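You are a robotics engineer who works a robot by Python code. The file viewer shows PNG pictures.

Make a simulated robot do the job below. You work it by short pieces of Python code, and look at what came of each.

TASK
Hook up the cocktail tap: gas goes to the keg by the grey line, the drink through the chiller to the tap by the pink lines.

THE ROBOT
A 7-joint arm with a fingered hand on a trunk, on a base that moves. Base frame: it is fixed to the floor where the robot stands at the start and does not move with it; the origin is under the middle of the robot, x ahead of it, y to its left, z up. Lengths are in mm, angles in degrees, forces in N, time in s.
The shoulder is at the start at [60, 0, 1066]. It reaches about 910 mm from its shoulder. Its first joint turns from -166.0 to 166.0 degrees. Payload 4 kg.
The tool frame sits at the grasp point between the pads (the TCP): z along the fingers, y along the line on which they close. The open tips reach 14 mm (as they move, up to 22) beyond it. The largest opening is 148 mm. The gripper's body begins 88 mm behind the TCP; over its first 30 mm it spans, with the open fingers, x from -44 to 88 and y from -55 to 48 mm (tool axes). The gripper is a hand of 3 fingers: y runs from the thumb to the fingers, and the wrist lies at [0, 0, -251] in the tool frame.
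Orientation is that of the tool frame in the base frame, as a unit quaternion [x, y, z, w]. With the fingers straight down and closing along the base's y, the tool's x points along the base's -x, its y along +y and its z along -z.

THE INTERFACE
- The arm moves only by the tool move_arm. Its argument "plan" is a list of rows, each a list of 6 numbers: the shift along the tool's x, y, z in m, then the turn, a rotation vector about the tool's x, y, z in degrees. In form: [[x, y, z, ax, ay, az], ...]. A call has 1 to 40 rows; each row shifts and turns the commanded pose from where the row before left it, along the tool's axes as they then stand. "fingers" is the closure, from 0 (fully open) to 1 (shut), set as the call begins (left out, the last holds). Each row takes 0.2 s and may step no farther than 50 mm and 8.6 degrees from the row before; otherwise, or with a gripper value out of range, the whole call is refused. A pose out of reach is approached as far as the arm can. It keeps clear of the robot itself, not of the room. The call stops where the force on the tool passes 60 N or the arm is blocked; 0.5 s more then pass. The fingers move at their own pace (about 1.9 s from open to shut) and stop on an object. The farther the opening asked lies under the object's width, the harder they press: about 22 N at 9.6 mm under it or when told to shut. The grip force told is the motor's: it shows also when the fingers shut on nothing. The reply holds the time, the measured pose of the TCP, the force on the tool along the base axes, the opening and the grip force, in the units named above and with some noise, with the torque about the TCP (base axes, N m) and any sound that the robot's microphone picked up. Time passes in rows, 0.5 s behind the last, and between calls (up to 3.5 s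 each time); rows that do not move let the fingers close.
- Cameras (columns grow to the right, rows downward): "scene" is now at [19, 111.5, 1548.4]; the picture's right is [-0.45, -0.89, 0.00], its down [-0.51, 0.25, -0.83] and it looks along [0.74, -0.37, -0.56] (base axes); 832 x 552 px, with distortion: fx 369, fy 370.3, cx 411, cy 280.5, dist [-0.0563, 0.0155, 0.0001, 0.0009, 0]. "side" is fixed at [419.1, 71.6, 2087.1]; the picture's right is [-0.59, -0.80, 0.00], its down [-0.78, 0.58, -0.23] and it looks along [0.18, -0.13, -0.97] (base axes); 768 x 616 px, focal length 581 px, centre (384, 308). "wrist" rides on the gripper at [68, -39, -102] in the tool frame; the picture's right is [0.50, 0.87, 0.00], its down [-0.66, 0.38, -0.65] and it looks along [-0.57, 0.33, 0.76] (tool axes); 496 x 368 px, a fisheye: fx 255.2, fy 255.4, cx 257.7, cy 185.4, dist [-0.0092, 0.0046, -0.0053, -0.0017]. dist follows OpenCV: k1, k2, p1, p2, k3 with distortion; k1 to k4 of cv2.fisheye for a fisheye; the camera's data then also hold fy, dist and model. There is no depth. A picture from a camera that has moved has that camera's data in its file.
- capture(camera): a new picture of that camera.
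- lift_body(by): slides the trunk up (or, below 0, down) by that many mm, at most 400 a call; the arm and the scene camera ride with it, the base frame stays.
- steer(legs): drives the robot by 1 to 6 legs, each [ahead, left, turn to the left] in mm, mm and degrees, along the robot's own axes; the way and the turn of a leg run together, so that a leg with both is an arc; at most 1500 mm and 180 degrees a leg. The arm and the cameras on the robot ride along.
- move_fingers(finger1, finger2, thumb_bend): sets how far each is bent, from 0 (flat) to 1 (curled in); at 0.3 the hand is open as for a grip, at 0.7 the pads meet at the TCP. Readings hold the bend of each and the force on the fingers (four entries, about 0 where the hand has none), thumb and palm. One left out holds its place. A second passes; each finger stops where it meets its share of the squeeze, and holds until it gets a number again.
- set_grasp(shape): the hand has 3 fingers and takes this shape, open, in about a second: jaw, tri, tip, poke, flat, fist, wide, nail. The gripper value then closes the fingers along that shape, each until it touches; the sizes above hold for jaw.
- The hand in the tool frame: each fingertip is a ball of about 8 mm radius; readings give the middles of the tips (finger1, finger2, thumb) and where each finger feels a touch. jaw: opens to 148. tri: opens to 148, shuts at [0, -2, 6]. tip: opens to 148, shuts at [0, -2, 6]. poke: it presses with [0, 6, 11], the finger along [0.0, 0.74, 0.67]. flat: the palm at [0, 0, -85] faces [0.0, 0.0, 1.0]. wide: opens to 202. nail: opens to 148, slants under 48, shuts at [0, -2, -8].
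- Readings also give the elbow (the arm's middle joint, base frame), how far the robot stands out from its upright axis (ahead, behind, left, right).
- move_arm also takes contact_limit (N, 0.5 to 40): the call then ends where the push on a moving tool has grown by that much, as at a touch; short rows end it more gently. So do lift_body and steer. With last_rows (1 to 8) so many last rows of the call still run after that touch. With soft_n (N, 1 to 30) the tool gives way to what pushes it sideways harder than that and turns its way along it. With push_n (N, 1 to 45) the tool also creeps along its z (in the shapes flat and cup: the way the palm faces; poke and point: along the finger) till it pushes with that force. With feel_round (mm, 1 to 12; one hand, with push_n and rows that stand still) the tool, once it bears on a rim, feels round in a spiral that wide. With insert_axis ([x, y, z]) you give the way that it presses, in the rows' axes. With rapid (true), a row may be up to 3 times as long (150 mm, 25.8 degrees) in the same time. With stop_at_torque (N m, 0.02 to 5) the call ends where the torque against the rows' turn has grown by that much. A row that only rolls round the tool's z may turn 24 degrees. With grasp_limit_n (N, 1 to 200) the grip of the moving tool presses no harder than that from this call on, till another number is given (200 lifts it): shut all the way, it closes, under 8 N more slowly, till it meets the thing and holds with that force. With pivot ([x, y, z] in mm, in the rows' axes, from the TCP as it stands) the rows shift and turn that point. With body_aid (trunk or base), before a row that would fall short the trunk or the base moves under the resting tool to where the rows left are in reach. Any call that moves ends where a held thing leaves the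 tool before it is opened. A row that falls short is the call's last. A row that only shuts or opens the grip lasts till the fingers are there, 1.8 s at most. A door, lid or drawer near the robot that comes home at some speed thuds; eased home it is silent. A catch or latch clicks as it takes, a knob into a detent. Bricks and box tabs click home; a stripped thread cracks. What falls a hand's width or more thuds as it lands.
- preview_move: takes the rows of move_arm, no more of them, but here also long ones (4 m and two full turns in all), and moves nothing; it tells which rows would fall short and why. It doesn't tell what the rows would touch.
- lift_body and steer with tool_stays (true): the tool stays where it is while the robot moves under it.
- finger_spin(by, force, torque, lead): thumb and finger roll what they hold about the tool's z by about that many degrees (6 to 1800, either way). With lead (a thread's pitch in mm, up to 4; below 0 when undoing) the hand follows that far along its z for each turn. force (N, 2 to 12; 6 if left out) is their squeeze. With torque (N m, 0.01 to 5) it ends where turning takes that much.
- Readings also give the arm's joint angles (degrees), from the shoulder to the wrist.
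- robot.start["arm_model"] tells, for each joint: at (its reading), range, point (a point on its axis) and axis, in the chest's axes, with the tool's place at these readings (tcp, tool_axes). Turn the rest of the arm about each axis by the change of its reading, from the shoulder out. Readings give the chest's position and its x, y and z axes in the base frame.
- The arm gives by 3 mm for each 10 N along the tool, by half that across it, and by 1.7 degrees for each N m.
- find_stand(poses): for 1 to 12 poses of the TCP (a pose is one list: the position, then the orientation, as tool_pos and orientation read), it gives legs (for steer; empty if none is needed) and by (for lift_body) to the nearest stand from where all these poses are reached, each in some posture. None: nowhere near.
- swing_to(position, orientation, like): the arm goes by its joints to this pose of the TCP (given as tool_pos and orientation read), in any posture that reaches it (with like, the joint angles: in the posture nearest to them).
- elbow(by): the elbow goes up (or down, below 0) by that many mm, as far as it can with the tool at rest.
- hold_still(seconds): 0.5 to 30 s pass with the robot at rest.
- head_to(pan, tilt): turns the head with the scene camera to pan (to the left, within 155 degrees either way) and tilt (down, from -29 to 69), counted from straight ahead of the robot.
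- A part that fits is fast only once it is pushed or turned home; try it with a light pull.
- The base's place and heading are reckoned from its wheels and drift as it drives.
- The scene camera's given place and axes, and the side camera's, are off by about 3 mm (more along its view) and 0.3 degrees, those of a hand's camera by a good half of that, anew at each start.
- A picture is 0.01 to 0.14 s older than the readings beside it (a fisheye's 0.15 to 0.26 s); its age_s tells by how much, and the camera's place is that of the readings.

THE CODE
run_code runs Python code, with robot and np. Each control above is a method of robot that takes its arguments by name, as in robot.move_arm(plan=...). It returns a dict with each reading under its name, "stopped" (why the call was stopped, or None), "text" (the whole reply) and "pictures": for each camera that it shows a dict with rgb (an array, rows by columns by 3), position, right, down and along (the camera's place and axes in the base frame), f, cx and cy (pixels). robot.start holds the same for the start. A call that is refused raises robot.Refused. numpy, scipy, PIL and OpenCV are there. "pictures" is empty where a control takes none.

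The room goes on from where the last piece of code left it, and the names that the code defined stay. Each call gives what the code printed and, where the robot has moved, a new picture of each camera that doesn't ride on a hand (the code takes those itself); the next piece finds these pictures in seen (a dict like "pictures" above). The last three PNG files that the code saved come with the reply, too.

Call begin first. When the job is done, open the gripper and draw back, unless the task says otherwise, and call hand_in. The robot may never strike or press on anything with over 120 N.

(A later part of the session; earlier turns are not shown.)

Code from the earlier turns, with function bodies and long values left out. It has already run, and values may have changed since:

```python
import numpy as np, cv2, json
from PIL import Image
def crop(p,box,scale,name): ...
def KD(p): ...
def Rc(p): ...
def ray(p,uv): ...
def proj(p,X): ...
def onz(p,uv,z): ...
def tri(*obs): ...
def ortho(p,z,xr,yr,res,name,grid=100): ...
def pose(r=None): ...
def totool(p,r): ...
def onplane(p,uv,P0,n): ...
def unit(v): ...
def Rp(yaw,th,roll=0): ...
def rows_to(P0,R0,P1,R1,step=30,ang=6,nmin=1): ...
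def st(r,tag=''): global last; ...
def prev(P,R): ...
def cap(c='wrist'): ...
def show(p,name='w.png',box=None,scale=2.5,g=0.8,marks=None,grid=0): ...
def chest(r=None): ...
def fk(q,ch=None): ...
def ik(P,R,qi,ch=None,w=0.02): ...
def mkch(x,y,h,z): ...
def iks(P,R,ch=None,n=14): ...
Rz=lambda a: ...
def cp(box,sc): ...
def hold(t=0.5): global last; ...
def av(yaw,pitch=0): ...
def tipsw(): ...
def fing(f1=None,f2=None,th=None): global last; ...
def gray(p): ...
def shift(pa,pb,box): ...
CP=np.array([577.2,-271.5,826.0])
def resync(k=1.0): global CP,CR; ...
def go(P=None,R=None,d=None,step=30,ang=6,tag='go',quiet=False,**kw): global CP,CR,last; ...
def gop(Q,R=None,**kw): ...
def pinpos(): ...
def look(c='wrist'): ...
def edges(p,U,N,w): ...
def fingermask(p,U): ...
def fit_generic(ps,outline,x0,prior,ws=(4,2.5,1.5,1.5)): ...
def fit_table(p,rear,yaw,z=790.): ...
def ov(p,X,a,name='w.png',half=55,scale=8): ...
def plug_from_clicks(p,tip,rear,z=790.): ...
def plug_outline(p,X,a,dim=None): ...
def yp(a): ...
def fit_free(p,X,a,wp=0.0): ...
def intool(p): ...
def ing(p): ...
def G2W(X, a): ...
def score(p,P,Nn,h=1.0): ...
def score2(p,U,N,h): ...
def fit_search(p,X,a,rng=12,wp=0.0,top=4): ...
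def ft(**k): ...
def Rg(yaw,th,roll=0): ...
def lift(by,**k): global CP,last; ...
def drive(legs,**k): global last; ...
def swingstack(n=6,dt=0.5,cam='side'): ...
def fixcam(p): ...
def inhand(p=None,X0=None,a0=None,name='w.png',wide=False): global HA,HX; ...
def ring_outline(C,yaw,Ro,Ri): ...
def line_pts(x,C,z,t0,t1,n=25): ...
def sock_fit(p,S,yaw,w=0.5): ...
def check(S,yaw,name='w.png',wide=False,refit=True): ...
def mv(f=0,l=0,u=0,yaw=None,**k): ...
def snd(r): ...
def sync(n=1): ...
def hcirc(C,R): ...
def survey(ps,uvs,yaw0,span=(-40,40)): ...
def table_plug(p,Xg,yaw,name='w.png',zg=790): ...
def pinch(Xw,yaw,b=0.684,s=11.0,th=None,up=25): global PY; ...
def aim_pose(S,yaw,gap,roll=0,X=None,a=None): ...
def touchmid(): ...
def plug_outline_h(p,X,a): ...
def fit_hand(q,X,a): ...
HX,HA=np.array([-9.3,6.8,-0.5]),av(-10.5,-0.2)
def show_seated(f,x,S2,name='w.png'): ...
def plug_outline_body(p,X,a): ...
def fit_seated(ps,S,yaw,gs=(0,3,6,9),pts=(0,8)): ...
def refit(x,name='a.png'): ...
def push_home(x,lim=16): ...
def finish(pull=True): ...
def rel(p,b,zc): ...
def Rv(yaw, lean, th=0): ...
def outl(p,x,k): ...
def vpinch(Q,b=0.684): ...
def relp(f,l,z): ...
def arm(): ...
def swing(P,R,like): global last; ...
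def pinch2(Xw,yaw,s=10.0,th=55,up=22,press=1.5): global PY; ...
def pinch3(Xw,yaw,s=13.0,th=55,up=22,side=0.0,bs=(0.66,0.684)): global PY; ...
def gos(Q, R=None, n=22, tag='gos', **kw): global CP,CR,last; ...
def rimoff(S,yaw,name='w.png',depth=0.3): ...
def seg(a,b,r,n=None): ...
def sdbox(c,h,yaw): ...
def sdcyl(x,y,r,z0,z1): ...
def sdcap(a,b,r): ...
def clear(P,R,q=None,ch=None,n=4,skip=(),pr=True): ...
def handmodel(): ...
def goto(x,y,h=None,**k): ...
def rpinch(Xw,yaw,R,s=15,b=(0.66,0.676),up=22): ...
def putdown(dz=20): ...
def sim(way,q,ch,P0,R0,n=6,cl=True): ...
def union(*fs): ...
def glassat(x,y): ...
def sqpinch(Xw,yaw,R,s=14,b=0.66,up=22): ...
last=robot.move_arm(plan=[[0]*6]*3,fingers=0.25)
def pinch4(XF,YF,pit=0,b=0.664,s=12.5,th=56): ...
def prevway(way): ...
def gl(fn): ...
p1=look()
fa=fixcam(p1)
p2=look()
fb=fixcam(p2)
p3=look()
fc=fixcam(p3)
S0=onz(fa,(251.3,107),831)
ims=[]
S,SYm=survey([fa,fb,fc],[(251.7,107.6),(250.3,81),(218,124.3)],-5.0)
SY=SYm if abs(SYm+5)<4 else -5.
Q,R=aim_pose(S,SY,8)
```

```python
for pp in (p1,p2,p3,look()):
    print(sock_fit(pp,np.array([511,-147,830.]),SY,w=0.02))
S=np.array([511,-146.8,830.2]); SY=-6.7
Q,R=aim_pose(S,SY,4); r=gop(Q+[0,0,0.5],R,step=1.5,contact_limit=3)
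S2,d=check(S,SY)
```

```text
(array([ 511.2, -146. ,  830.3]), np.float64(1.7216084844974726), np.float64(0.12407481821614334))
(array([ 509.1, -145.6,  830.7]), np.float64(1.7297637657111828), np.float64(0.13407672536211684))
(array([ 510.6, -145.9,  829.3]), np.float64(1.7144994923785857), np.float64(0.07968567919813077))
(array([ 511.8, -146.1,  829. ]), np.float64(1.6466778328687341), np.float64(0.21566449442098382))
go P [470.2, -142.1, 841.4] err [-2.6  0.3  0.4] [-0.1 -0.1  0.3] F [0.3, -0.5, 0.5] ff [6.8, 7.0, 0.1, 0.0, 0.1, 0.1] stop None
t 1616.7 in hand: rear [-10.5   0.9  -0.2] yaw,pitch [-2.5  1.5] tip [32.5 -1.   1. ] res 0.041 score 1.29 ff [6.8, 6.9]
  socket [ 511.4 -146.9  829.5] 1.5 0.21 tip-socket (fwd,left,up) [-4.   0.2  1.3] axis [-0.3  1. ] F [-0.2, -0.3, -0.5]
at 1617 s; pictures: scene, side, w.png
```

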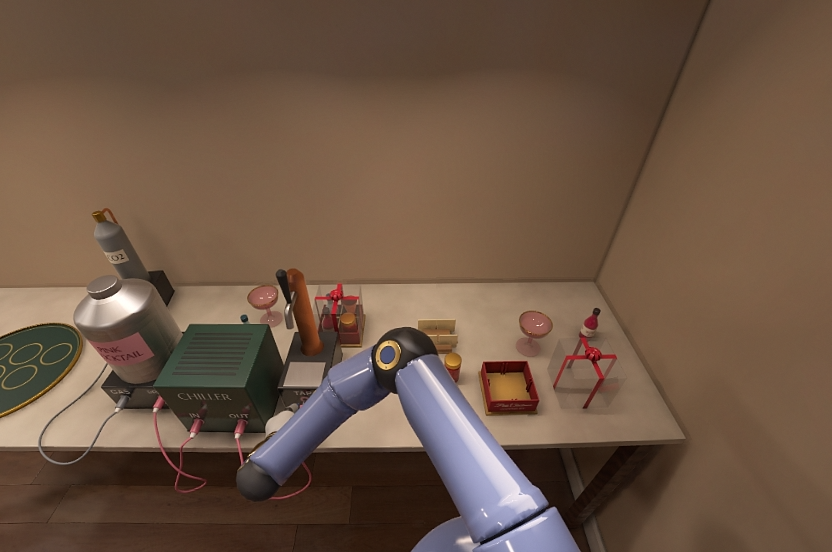

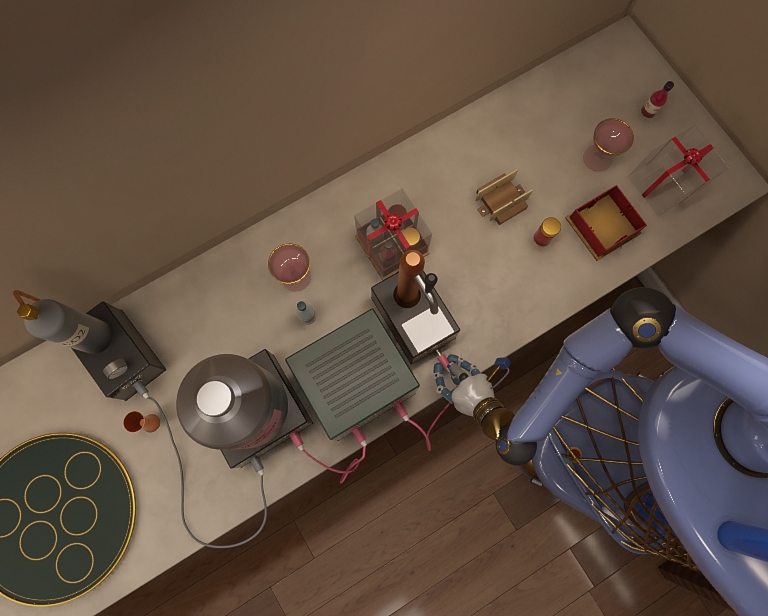

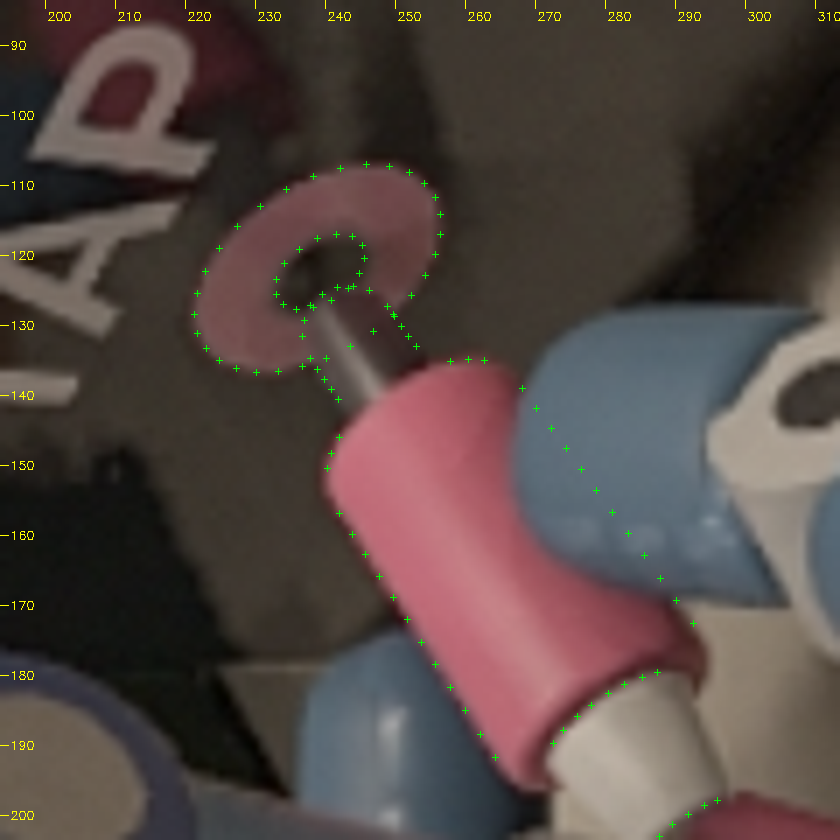

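```python
mv(0.5,-0.3,-0.6,step=1,quiet=True)
P0=CP.copy()
r=mv(13,0,0,step=0.6,contact_limit=3); print((CP-P0)@Rz(SY)); snd(r)
S2,d=check(S,SY)
```

```text
go P [480.5, -144.0, 840.8] err [-5.7  0.3  0.4] [-0.  -0.2  0.4] F [-1.2, 0.2, 1.2] ff [7.3, 7.2, 0.0, 0.0, 0.0, 0.1] stop stopped in row 19: the force on the tool changed by as much as was asked; the commanded pose now lies on the row's line, as far along as the tool got
[ 7.3 -0.4  0.4]
t 1622.0 in hand: rear [-9.2  2.9 -3.1] yaw,pitch [-6.7  8.3] tip [33.  -2.1  3.1] res 0.082 score 1.25 ff [7.2, 7.0]
  socket [ 510.1 -147.   830.1] 1.38 0.21 tip-socket (fwd,left,up) [ 5.6 -1.7  2.9] axis [-4.7  7.8] F [-0.8, 0.1, -0.1]
at 1622 s; pictures: scene, side, w.png
```

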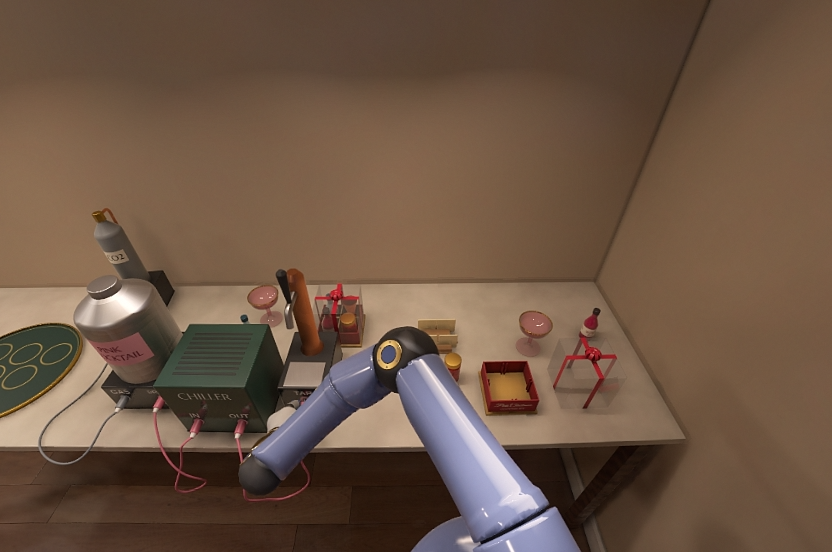

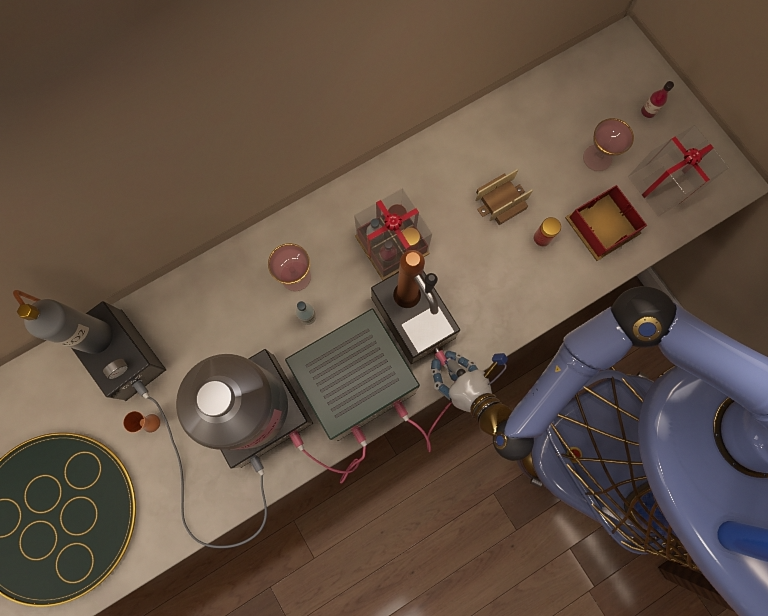

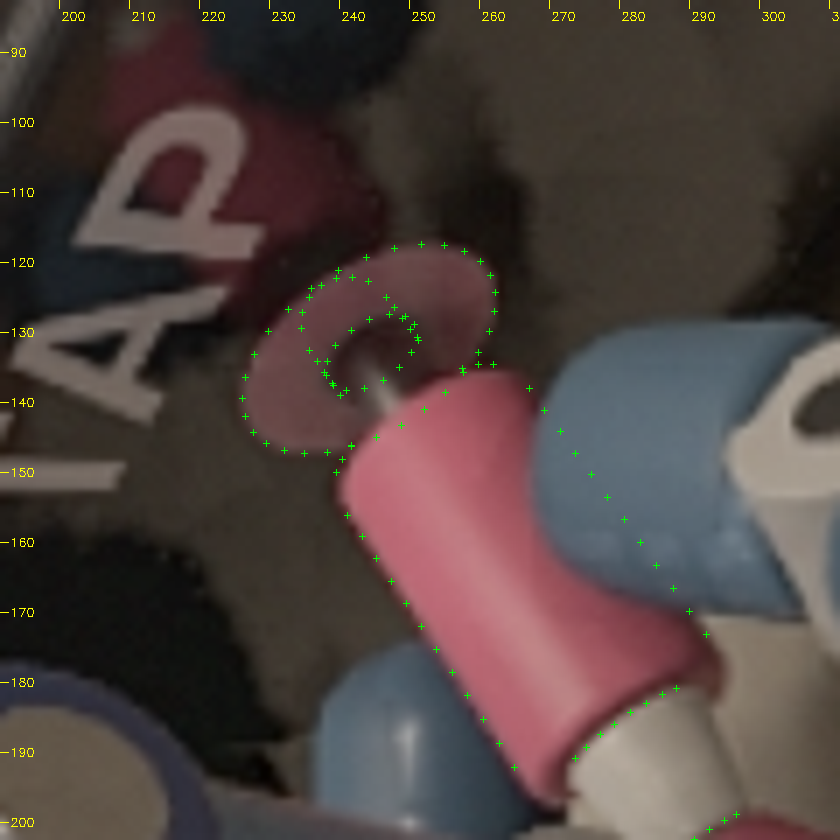

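```python
P0=CP.copy()
r=mv(8,0,0,step=0.5,contact_limit=5.5); print((CP-P0)@Rz(SY)); snd(r); print(last['fingertips'],last.get('touch'))
xx,S2=refit(None,'a.png'); print(xx,S2,last['force'],last['finger forces'])
```

```text
go P [487.6, -144.8, 841.2] err [-0.8  0.1  0.4] [-0.2  0.2 -0. ] F [-2.1, 0.6, 1.0] ff [2.0, 2.9, 0.0, 0.1, 0.0, 0.0] stop None
[ 8. -0.  0.]
[[15.5, 6.5, 6.8], [-14.4, 8.0, 5.9], [-0.1, 28.4, -37.6]] [[9.6, 8.6, 8.1], [-7.6, 9.4, 7.0], None]
front-socket [-10.1  -0.8  -0.4] axis [0.9 5.6] 1.37 0.03
[ 470.9 -143.9  826.4   -5.8    5.6] [ 510.7 -147.3  829.7] [-1.7, 0.8, 0.1] [4.5, 5.3, 0.0, 0.0, 0.0, 0.0]
at 1626 s; pictures: scene, side, a.png
```

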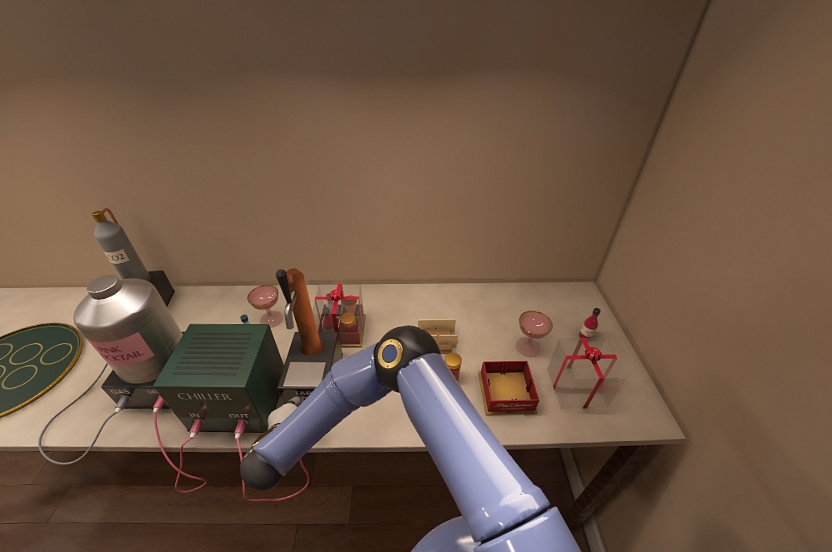

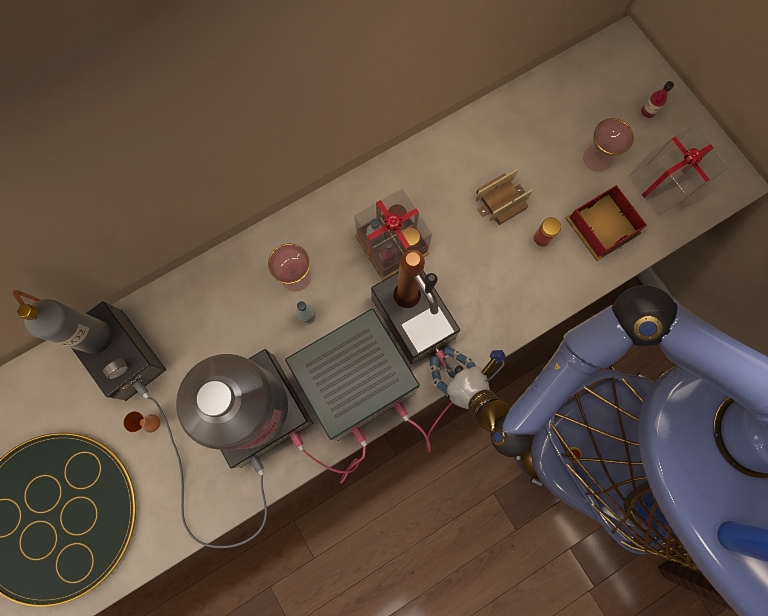

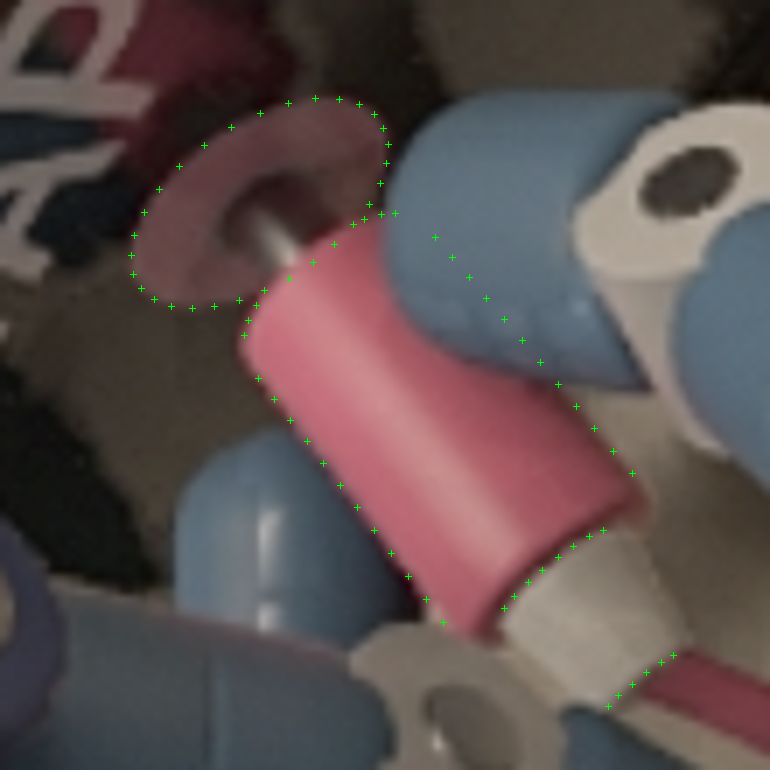

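```python
mv(-0.5,0.3,2.0,step=0.5); xx,S2=refit(None,None); print(last['force'],last['finger forces'],last['fingertips'],last.get('touch'))
P0=CP.copy()
r=mv(4,0,0.3,step=0.4,contact_limit=7); print((CP-P0)@Rz(SY)); snd(r); print(last['fingertips'],last.get('touch'))
xx,S2=refit(None,'a.png'); print(xx,S2,last['force'],last['finger forces'])
```

```text
go P [487.5, -144.3, 843.4] err [-0.5  0.3  0.6] [-0. -0. -0.] F [0.4, 1.3, -0.3] ff [2.7, 3.4, 0.0, 0.1, 0.1, 0.1] stop None
front-socket [-10.8  -1.4   0.7] axis [2.1 3.1] 1.31 0.06
[1.5, -0.7, 0.1] [1.7, 1.8, 0.0, 0.0, 0.1, 0.0] [[12.8, 8.8, 5.6], [-15.7, 7.2, 6.7], [-0.1, 28.4, -37.6]] [[6.3, 8.7, 6.8], [-9.9, 10.0, 7.2], None]
go P [490.4, -144.9, 842.8] err [-1.6  0.1 -0.3] [-0.1  0.1 -0. ] F [0.3, 0.4, -0.5] ff [0.1, 0.0, 0.0, 0.1, 0.1, 0.0] stop stopped in row 8: the held thing left the tool; the commanded pose is now the measured one
[ 2.4 -0.   0. ]
[[13.4, 6.8, 5.8], [-13.1, 6.2, 5.7], [-0.1, 28.4, -37.6]] None
front-socket [-0.   0.6  1.3] axis [-7.8 28.6] 0.54 0.1
[ 483.9 -139.7  817.3  -14.5   28.6] [ 509.4 -146.9  830.3] [-0.1, 1.0, -0.2] [0.0, 0.1, 0.0, 0.1, 0.0, 0.0]
at 1631 s; pictures: scene, side, a.png
```

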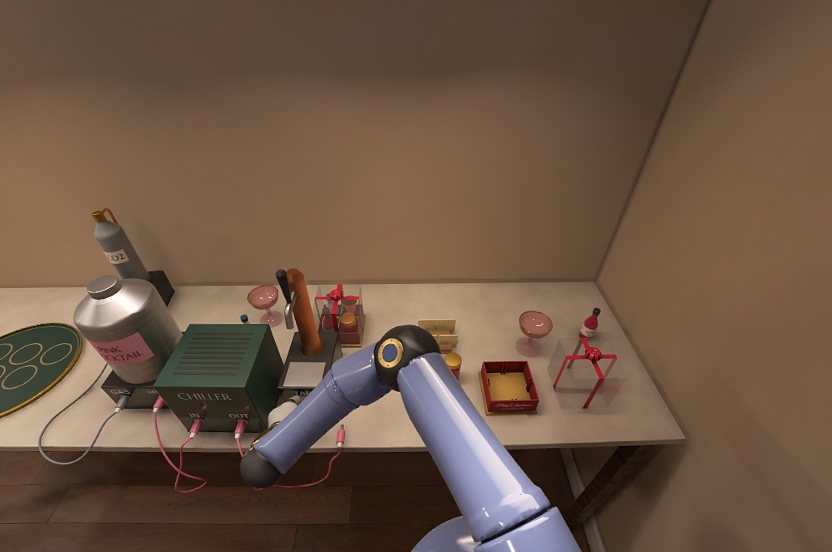

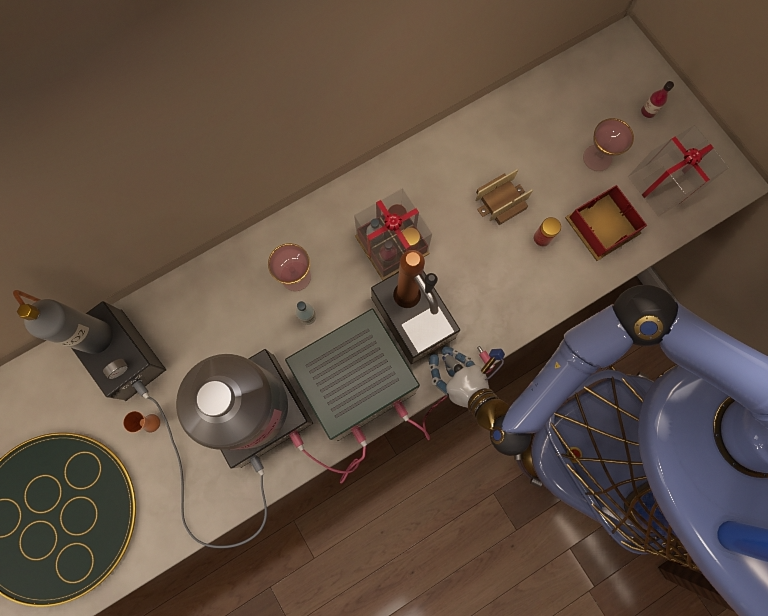

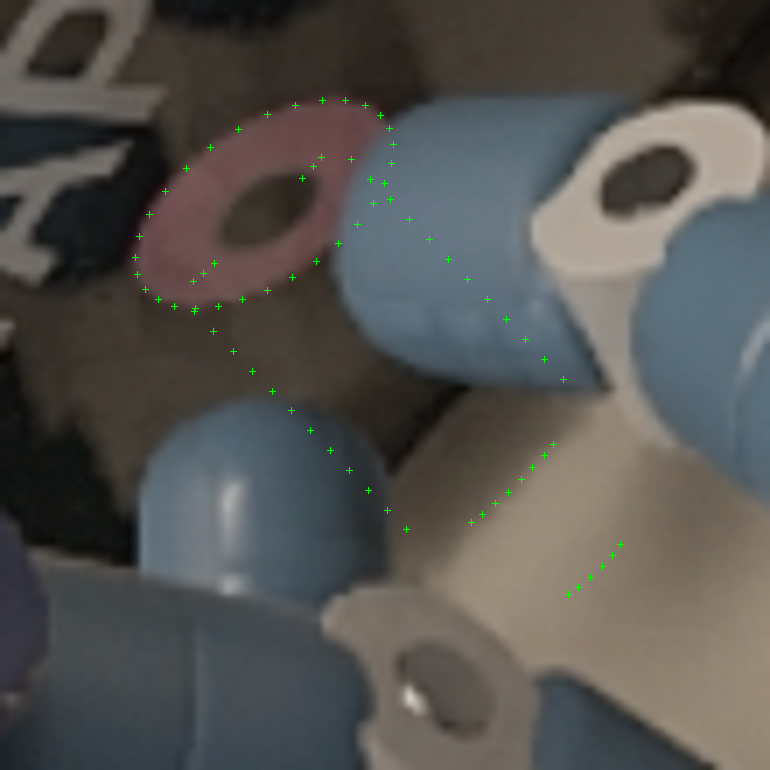

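```python
snd(last)
p=look(); f=fixcam(p); show(f,'w.png',scale=2.4,grid=20)
ps=cap('side'); pc=cap('scene')
a_=show(ps,None,box=(460,325,520,385),scale=9,grid=10); b_=show(pc,None,box=(310,410,370,470),scale=9,grid=10)
Image.fromarray(np.hstack([a_,b_])).save('a.png')
print(onz(pc,(340.5,441),790),onz(pc,(342,426),790))
```

```text
[ 421.4 -229.5  790. ] [ 458.8 -232.4  790. ]
at 1635 s; pictures: scene, side, w.png, a.png
```

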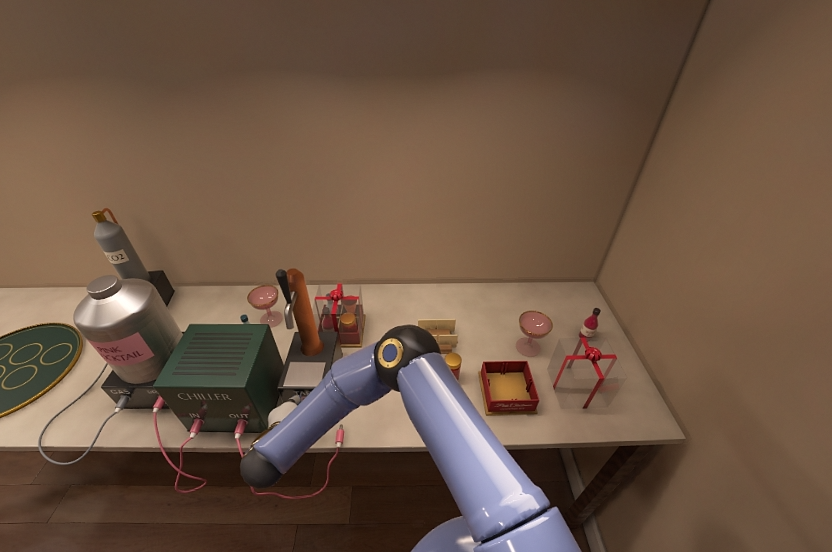

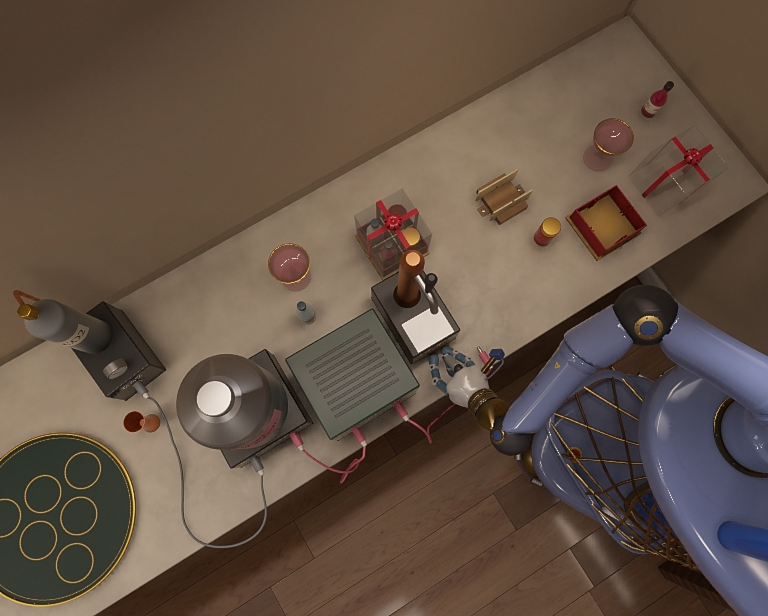

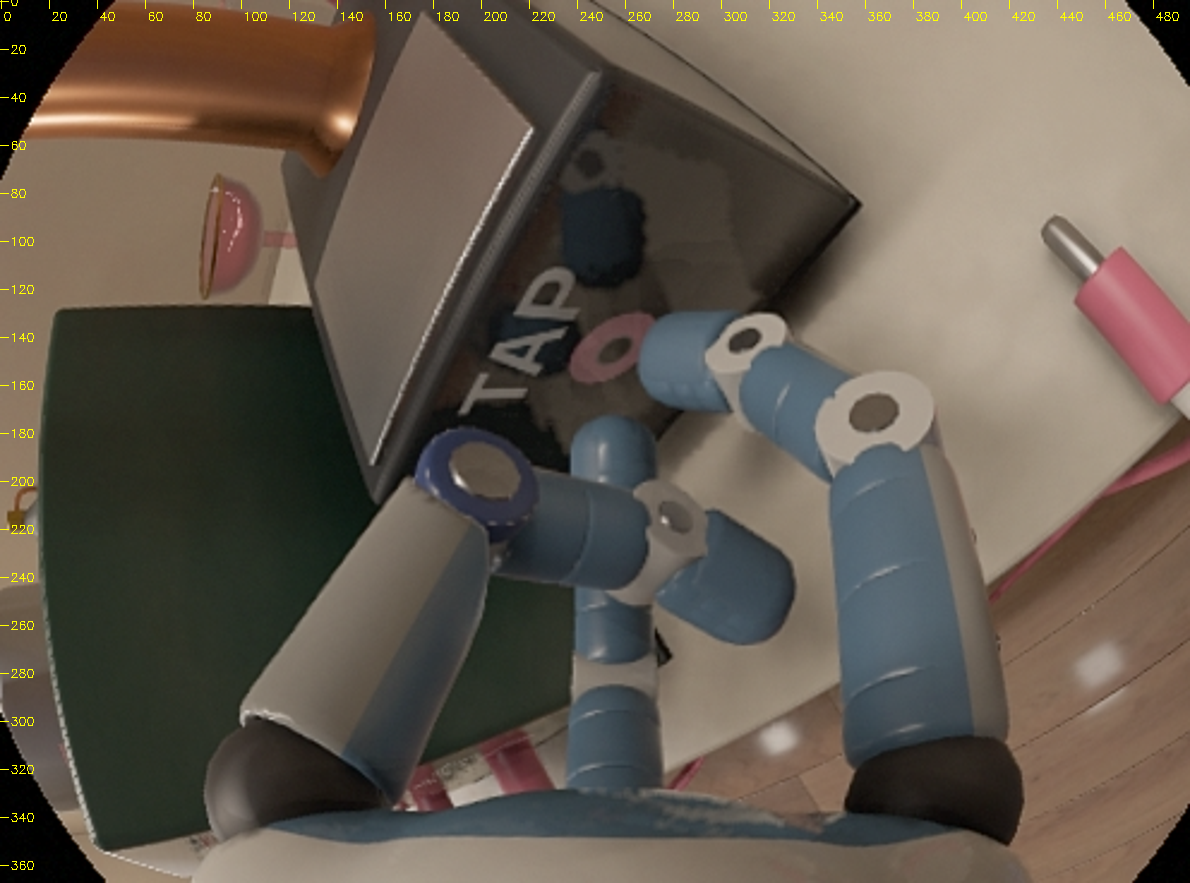

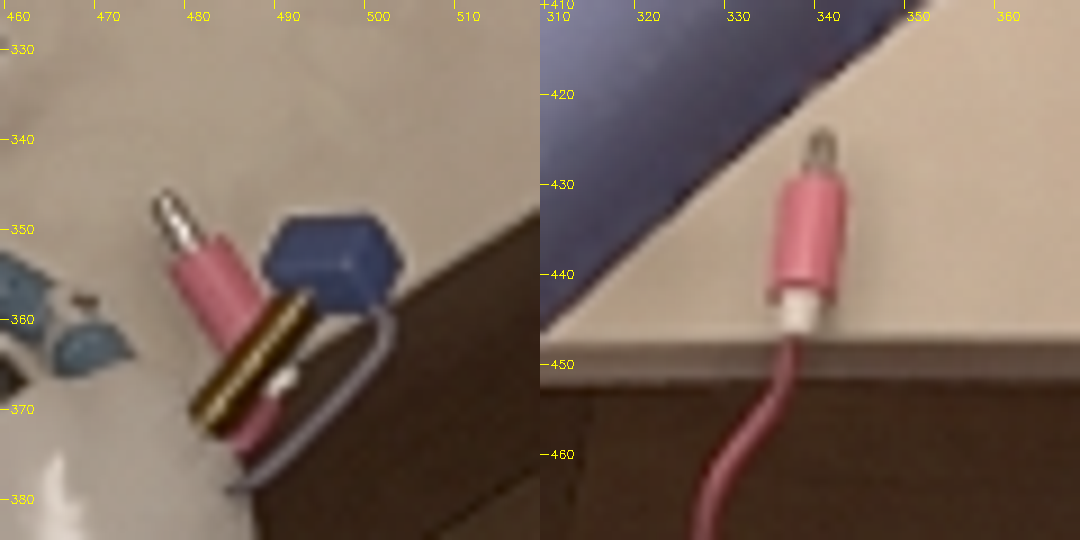

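```python
Xr=onz(f,(489,160),790); Xt=onz(f,(438,93),790); YF=yp(unit(Xt-Xr))[0]; print(Xr,Xt,YF)
mv(-30,0,15,step=8,quiet=True); fing(0.6,0.6,None)
Qv=Xr-16*av(YF)-12*av(YF+90)+[0,0,25]
gop(Qv+[0,0,25],Rp(YF,56),step=12,contact_limit=4)
gop(Qv,Rp(YF,56),step=5,contact_limit=3)
p=look(); f=fixcam(p)
Xf,af,ef,sc=fit_search(f,Xr,av(YF)); print(Xf,yp(af),ef,sc)
XT,YT,et=fit_table(f,Xf,yp(af)[0]); print(XT,YT,et)
ov(f,XT,av(YT));
```

```text
[ 412.2 -223.1  790. ] [ 455.6 -231.3  790. ] -10.65565428057961
fing [0.6, 0.6, 1.0] [[23.6, 14.2, 5.2], [-22.4, 14.3, 5.8], [-0.1, 28.4, -37.6]] ff [0.1, 0.0, 0.0, 0.0, 0.1, 0.0] grip 0.1 F [0.5, -0.1, -0.7]
go P [395.7, -233.2, 851.0] err [ 1.3 -1.2  0. ] [0.3 0.1 0.1] F [-0.8, 0.6, 0.7] ff [0.0, 0.0, 0.1, 0.0, 0.1, 0.1] stop None
go P [396.4, -231.7, 826.0] err [2.  0.3 0. ] [0.3 0.1 0.1] F [-0.1, 0.0, -0.1] ff [0.1, 0.1, 0.0, 0.1, 0.1, 0.0] stop None
[ 412.1 -224.8  786.8] [-7.2  2.2] 0.031548072016569007 1.45305159449827
[ 409.5 -226.4  790. ] -5.858414064844428 0.2390192309971001
at 1645 s; pictures: scene, side, w.png
```

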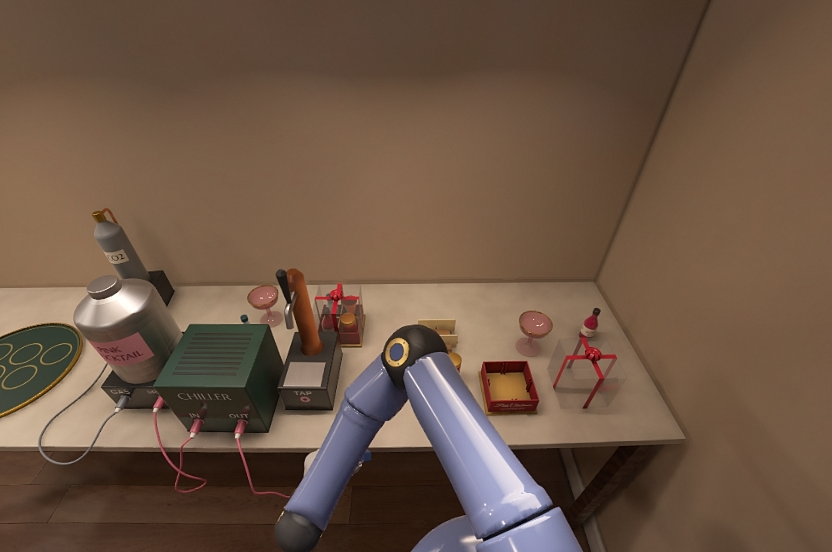

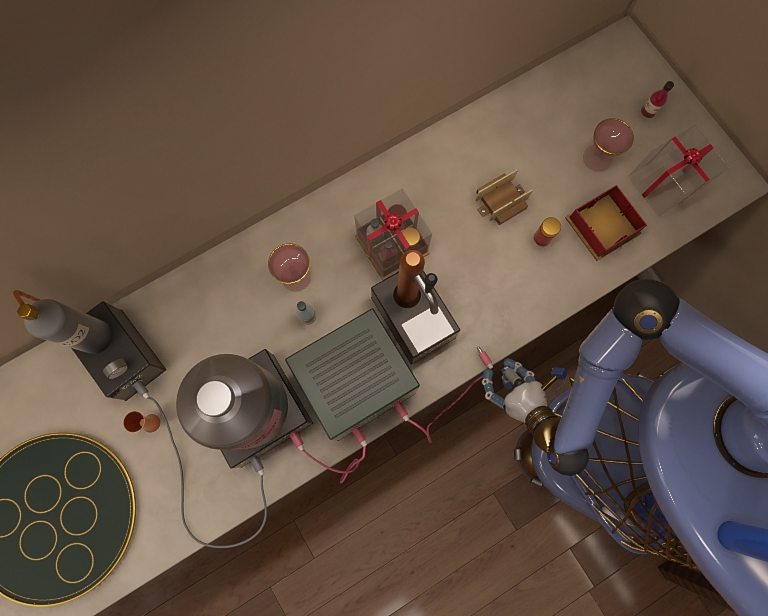

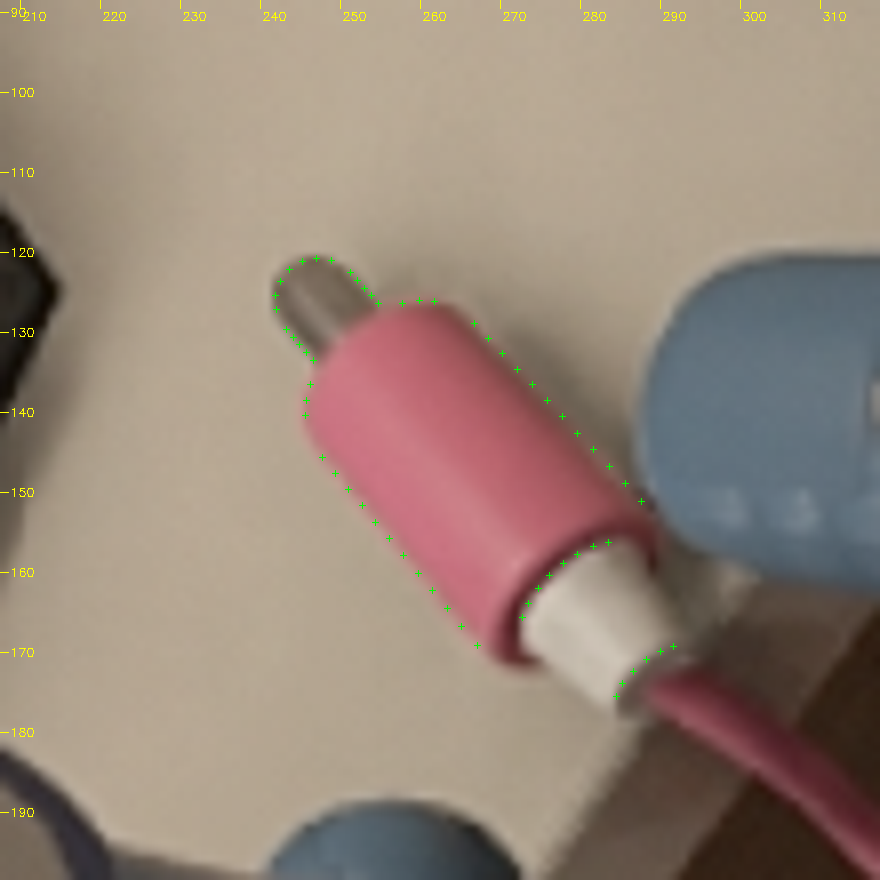

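```python
print('edge',onz(f,(284,180),781),onz(f,(301,160),781))
XT=np.array([410.7,-225.6,789.5])
pinch4(XT,-6.5,0,b=0.668); print(last['joint angles'])
```

```text
edge [ 406.1 -214.7  781. ] [ 402.2 -234.1  781. ]
fing [0.62, 0.62, 1.0] [[19.9, 11.8, 5.8], [-20.5, 11.7, 4.7], [-0.1, 28.4, -37.6]] ff [0.0, 0.0, 0.0, 0.0, 0.0, 0.1] grip 0.1 F [0.2, -0.6, -0.3]
go P [423.9, -225.9, 801.5] err [ 0.6  1.1 10. ] [-0.   0.1  0.1] F [-0.6, 0.5, 2.4] ff [1.3, 1.8, 0.0, 0.0, 0.0, 0.0] stop stopped in row 19: the force on the tool changed by as much as was asked; the commanded pose now lies on the row's line, as far along as the tool got
[[22.9, 17.9, 11.0], [-23.2, 17.9, 12.1], None] [ 423.7 -225.9  790.5]
[0.2, 0.0, 0.1, 0.0, 0.0, 0.0]
fing [0.66, 0.66, 1.0] [[13.5, 5.8, 6.1], [-14.1, 6.4, 6.4], [-0.1, 28.4, -37.6]] ff [6.4, 6.5, 0.0, 0.0, 0.0, 0.0] grip 6.4 F [0.6, -0.3, -0.4]
[[9.4, 6.6, 6.6], [-9.1, 6.9, 6.8], None]
go P [425.3, -227.8, 813.5] err [ 1.4 -1.9 -0.8] [-0.  -0.  -0.1] F [-0.3, 0.6, -0.3] ff [6.4, 6.5, 0.0, 0.1, 0.1, 0.0] stop None
[[13.5, 5.8, 6.1], [-14.1, 6.4, 6.4], [-0.1, 28.4, -37.6]] [[9.3, 7.5, 7.1], [-8.6, 7.3, 7.2], None]
t 1658.6 in hand: rear [-10.1  -0.1  -0. ] yaw,pitch [1.8 3.8] tip [32.8  1.3  2.8] res 0.109 score 1.4 ff [6.5, 6.4]
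[-19.5, 78.2, 45.0, 117.1, -136.1, 91.2, -29.4]
at 1659 s; pictures: scene, side, w.png
```

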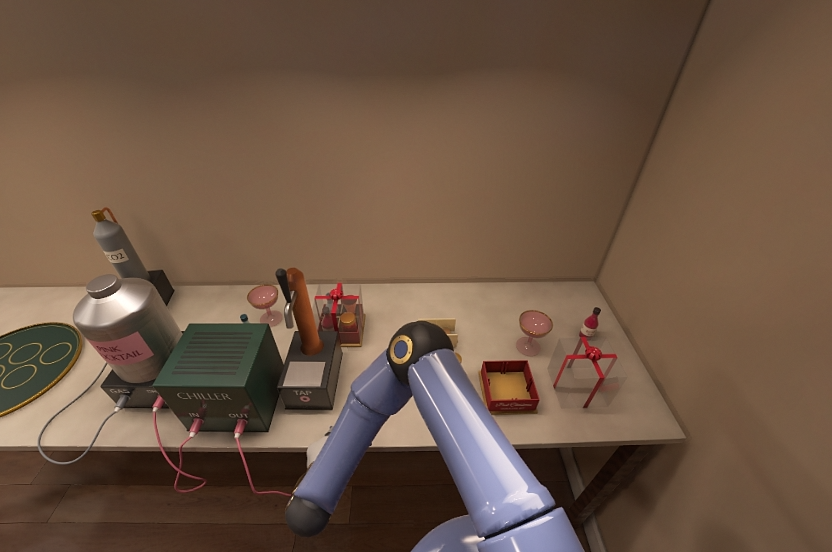

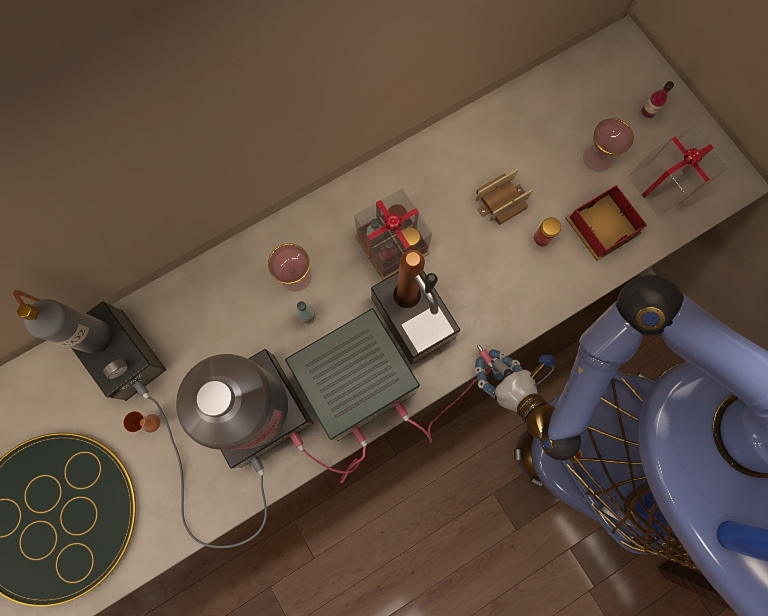

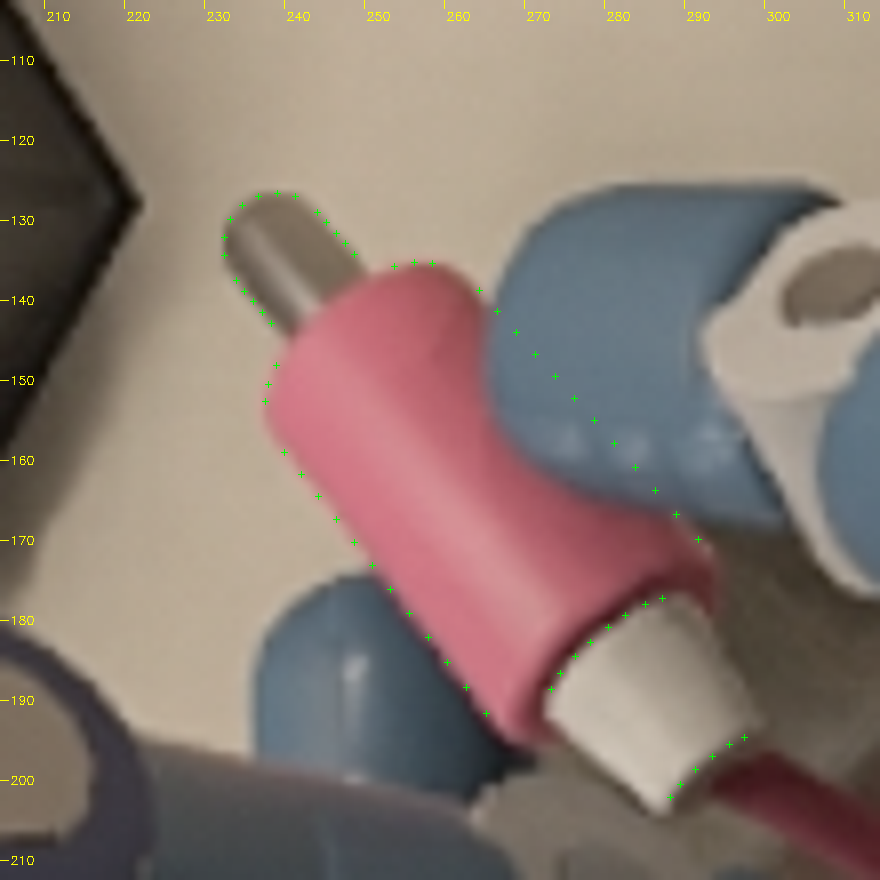

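```python
S=np.array([510.8,-146.9,829.7]); SY=-6.5
gos([440,-190,840],Rp(-7,54),n=8)
inhand(X0=HX,a0=HA,name=None)
Q,R=aim_pose(S,SY,9); print(Q); r=gos(Q,R,n=8); print(last['joint angles'])
S2,d=check(S,SY)
```

```text
gos P [442.0, -190.6, 850.1] err [ 1.5 -0.5 -0.9] [ 0.3 -0.4  0.1] ff [6.5, 6.5] tips [[13.5, 5.8, 6.1], [-14.1, 6.4, 6.4]] stop None
t 1661.0 in hand: rear [-10.4  -0.4   0.4] yaw,pitch [1.8 3.9] tip [32.5  1.   3.3] res 0.093 score 1.45 ff [6.3, 6.5]
[ 466.7 -141.8  828.6]
gos P [467.5, -144.0, 838.4] err [-0.2 -2.  -1.1] [ 0.1 -0.2  0. ] ff [6.4, 6.5] tips [[13.5, 5.8, 6.1], [-14.1, 6.4, 6.4]] stop None
[-24.6, 77.4, 51.7, 98.3, -125.1, 83.1, -44.4]
t 1663.5 in hand: rear [-10.4  -0.4   0.4] yaw,pitch [1.9 3.9] tip [32.5  1.   3.3] res 0.047 score 1.31 ff [6.4, 6.4]
  socket [ 510.7 -145.   831.5] 1.62 0.18 tip-socket (fwd,left,up) [-8.6 -1.8 -1.7] axis [0.1 0.3] F [0.1, 0.7, -0.2]
at 1663 s; pictures: scene, side, w.png
```

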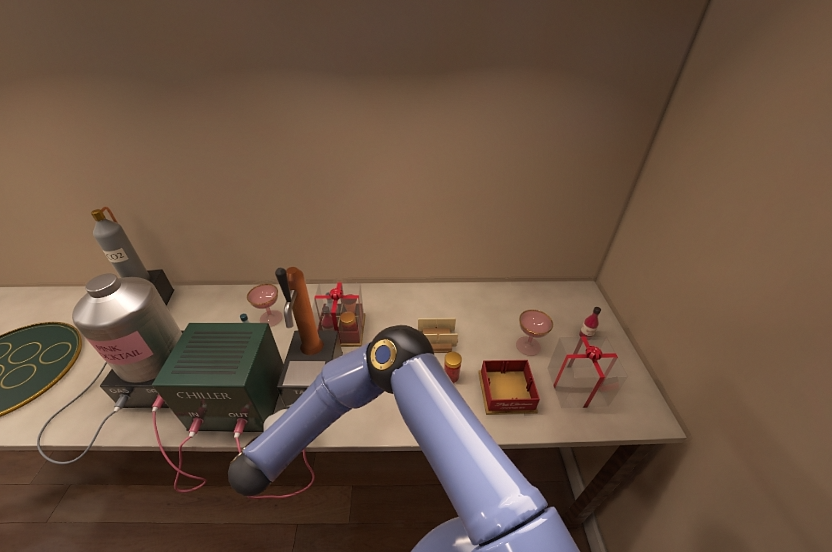

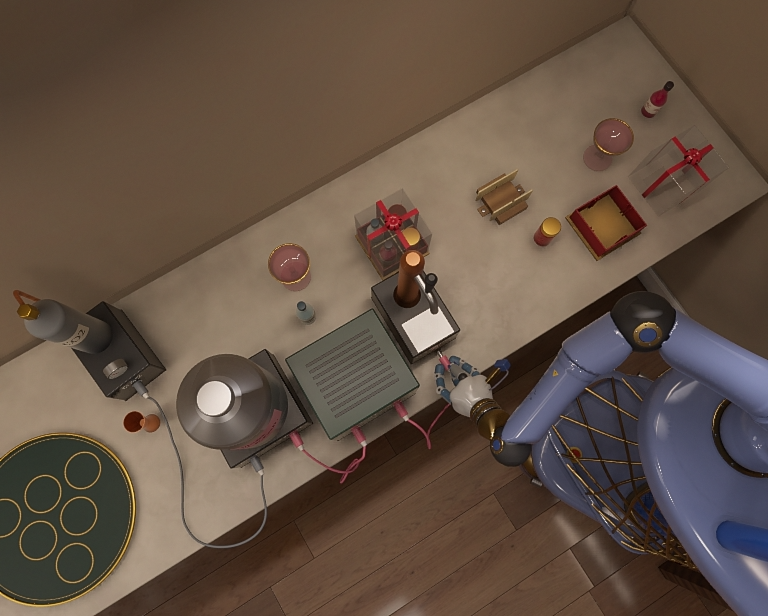

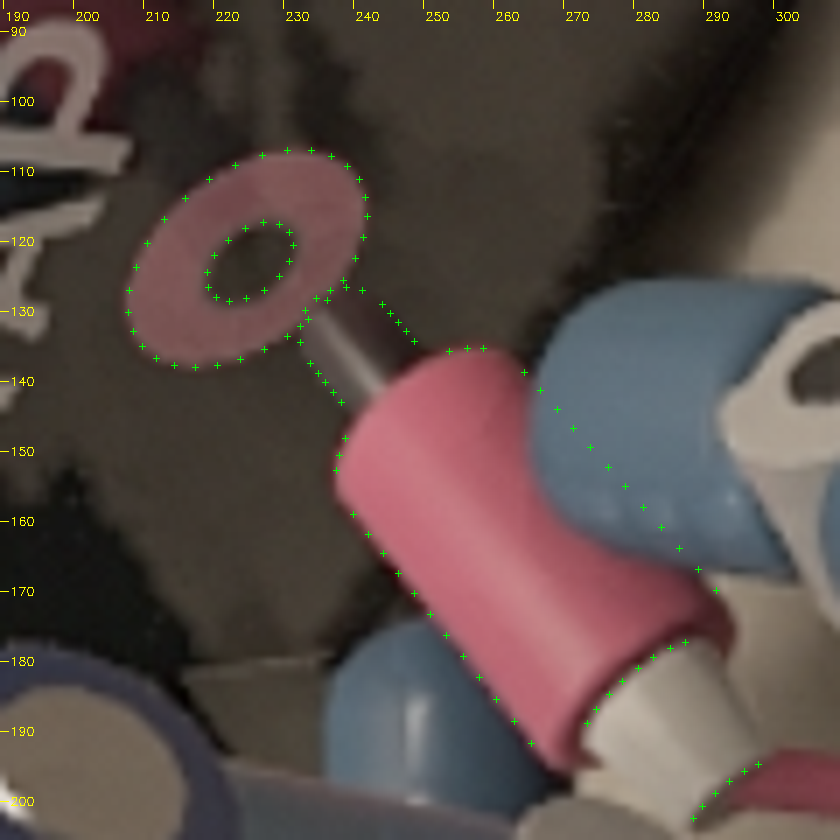

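```python
S=S2.copy()
mv(5,1.8,2.0,step=1.5,quiet=True); S2,d=check(S,SY,name=None)
mv(0.3,-d[1],0.3-d[2],step=1,quiet=True); S2,d=check(S,SY)
```

```text
t 1665.1 in hand: rear [-10.4  -0.4   0.3] yaw,pitch [1.8 4.2] tip [32.5  1.   3.5] res 0.051 score 1.29 ff [6.4, 6.5]
  socket [ 510.3 -145.8  830.3] 1.45 0.18 tip-socket (fwd,left,up) [-3.3  0.7  1.8] axis [0.  0.7] F [0.4, 0.6, 0.1]
t 1666.4 in hand: rear [-10.1  -0.1  -0.1] yaw,pitch [1.5 4.4] tip [32.8  1.1  3.2] res 0.092 score 1.31 ff [6.5, 6.5]
  socket [ 509.4 -145.7  831.3] 1.48 0.19 tip-socket (fwd,left,up) [-1.8  0.2 -1. ] axis [-0.3  0.8] F [-0.6, 0.5, 0.1]
at 1666 s; pictures: scene, side, w.png
```

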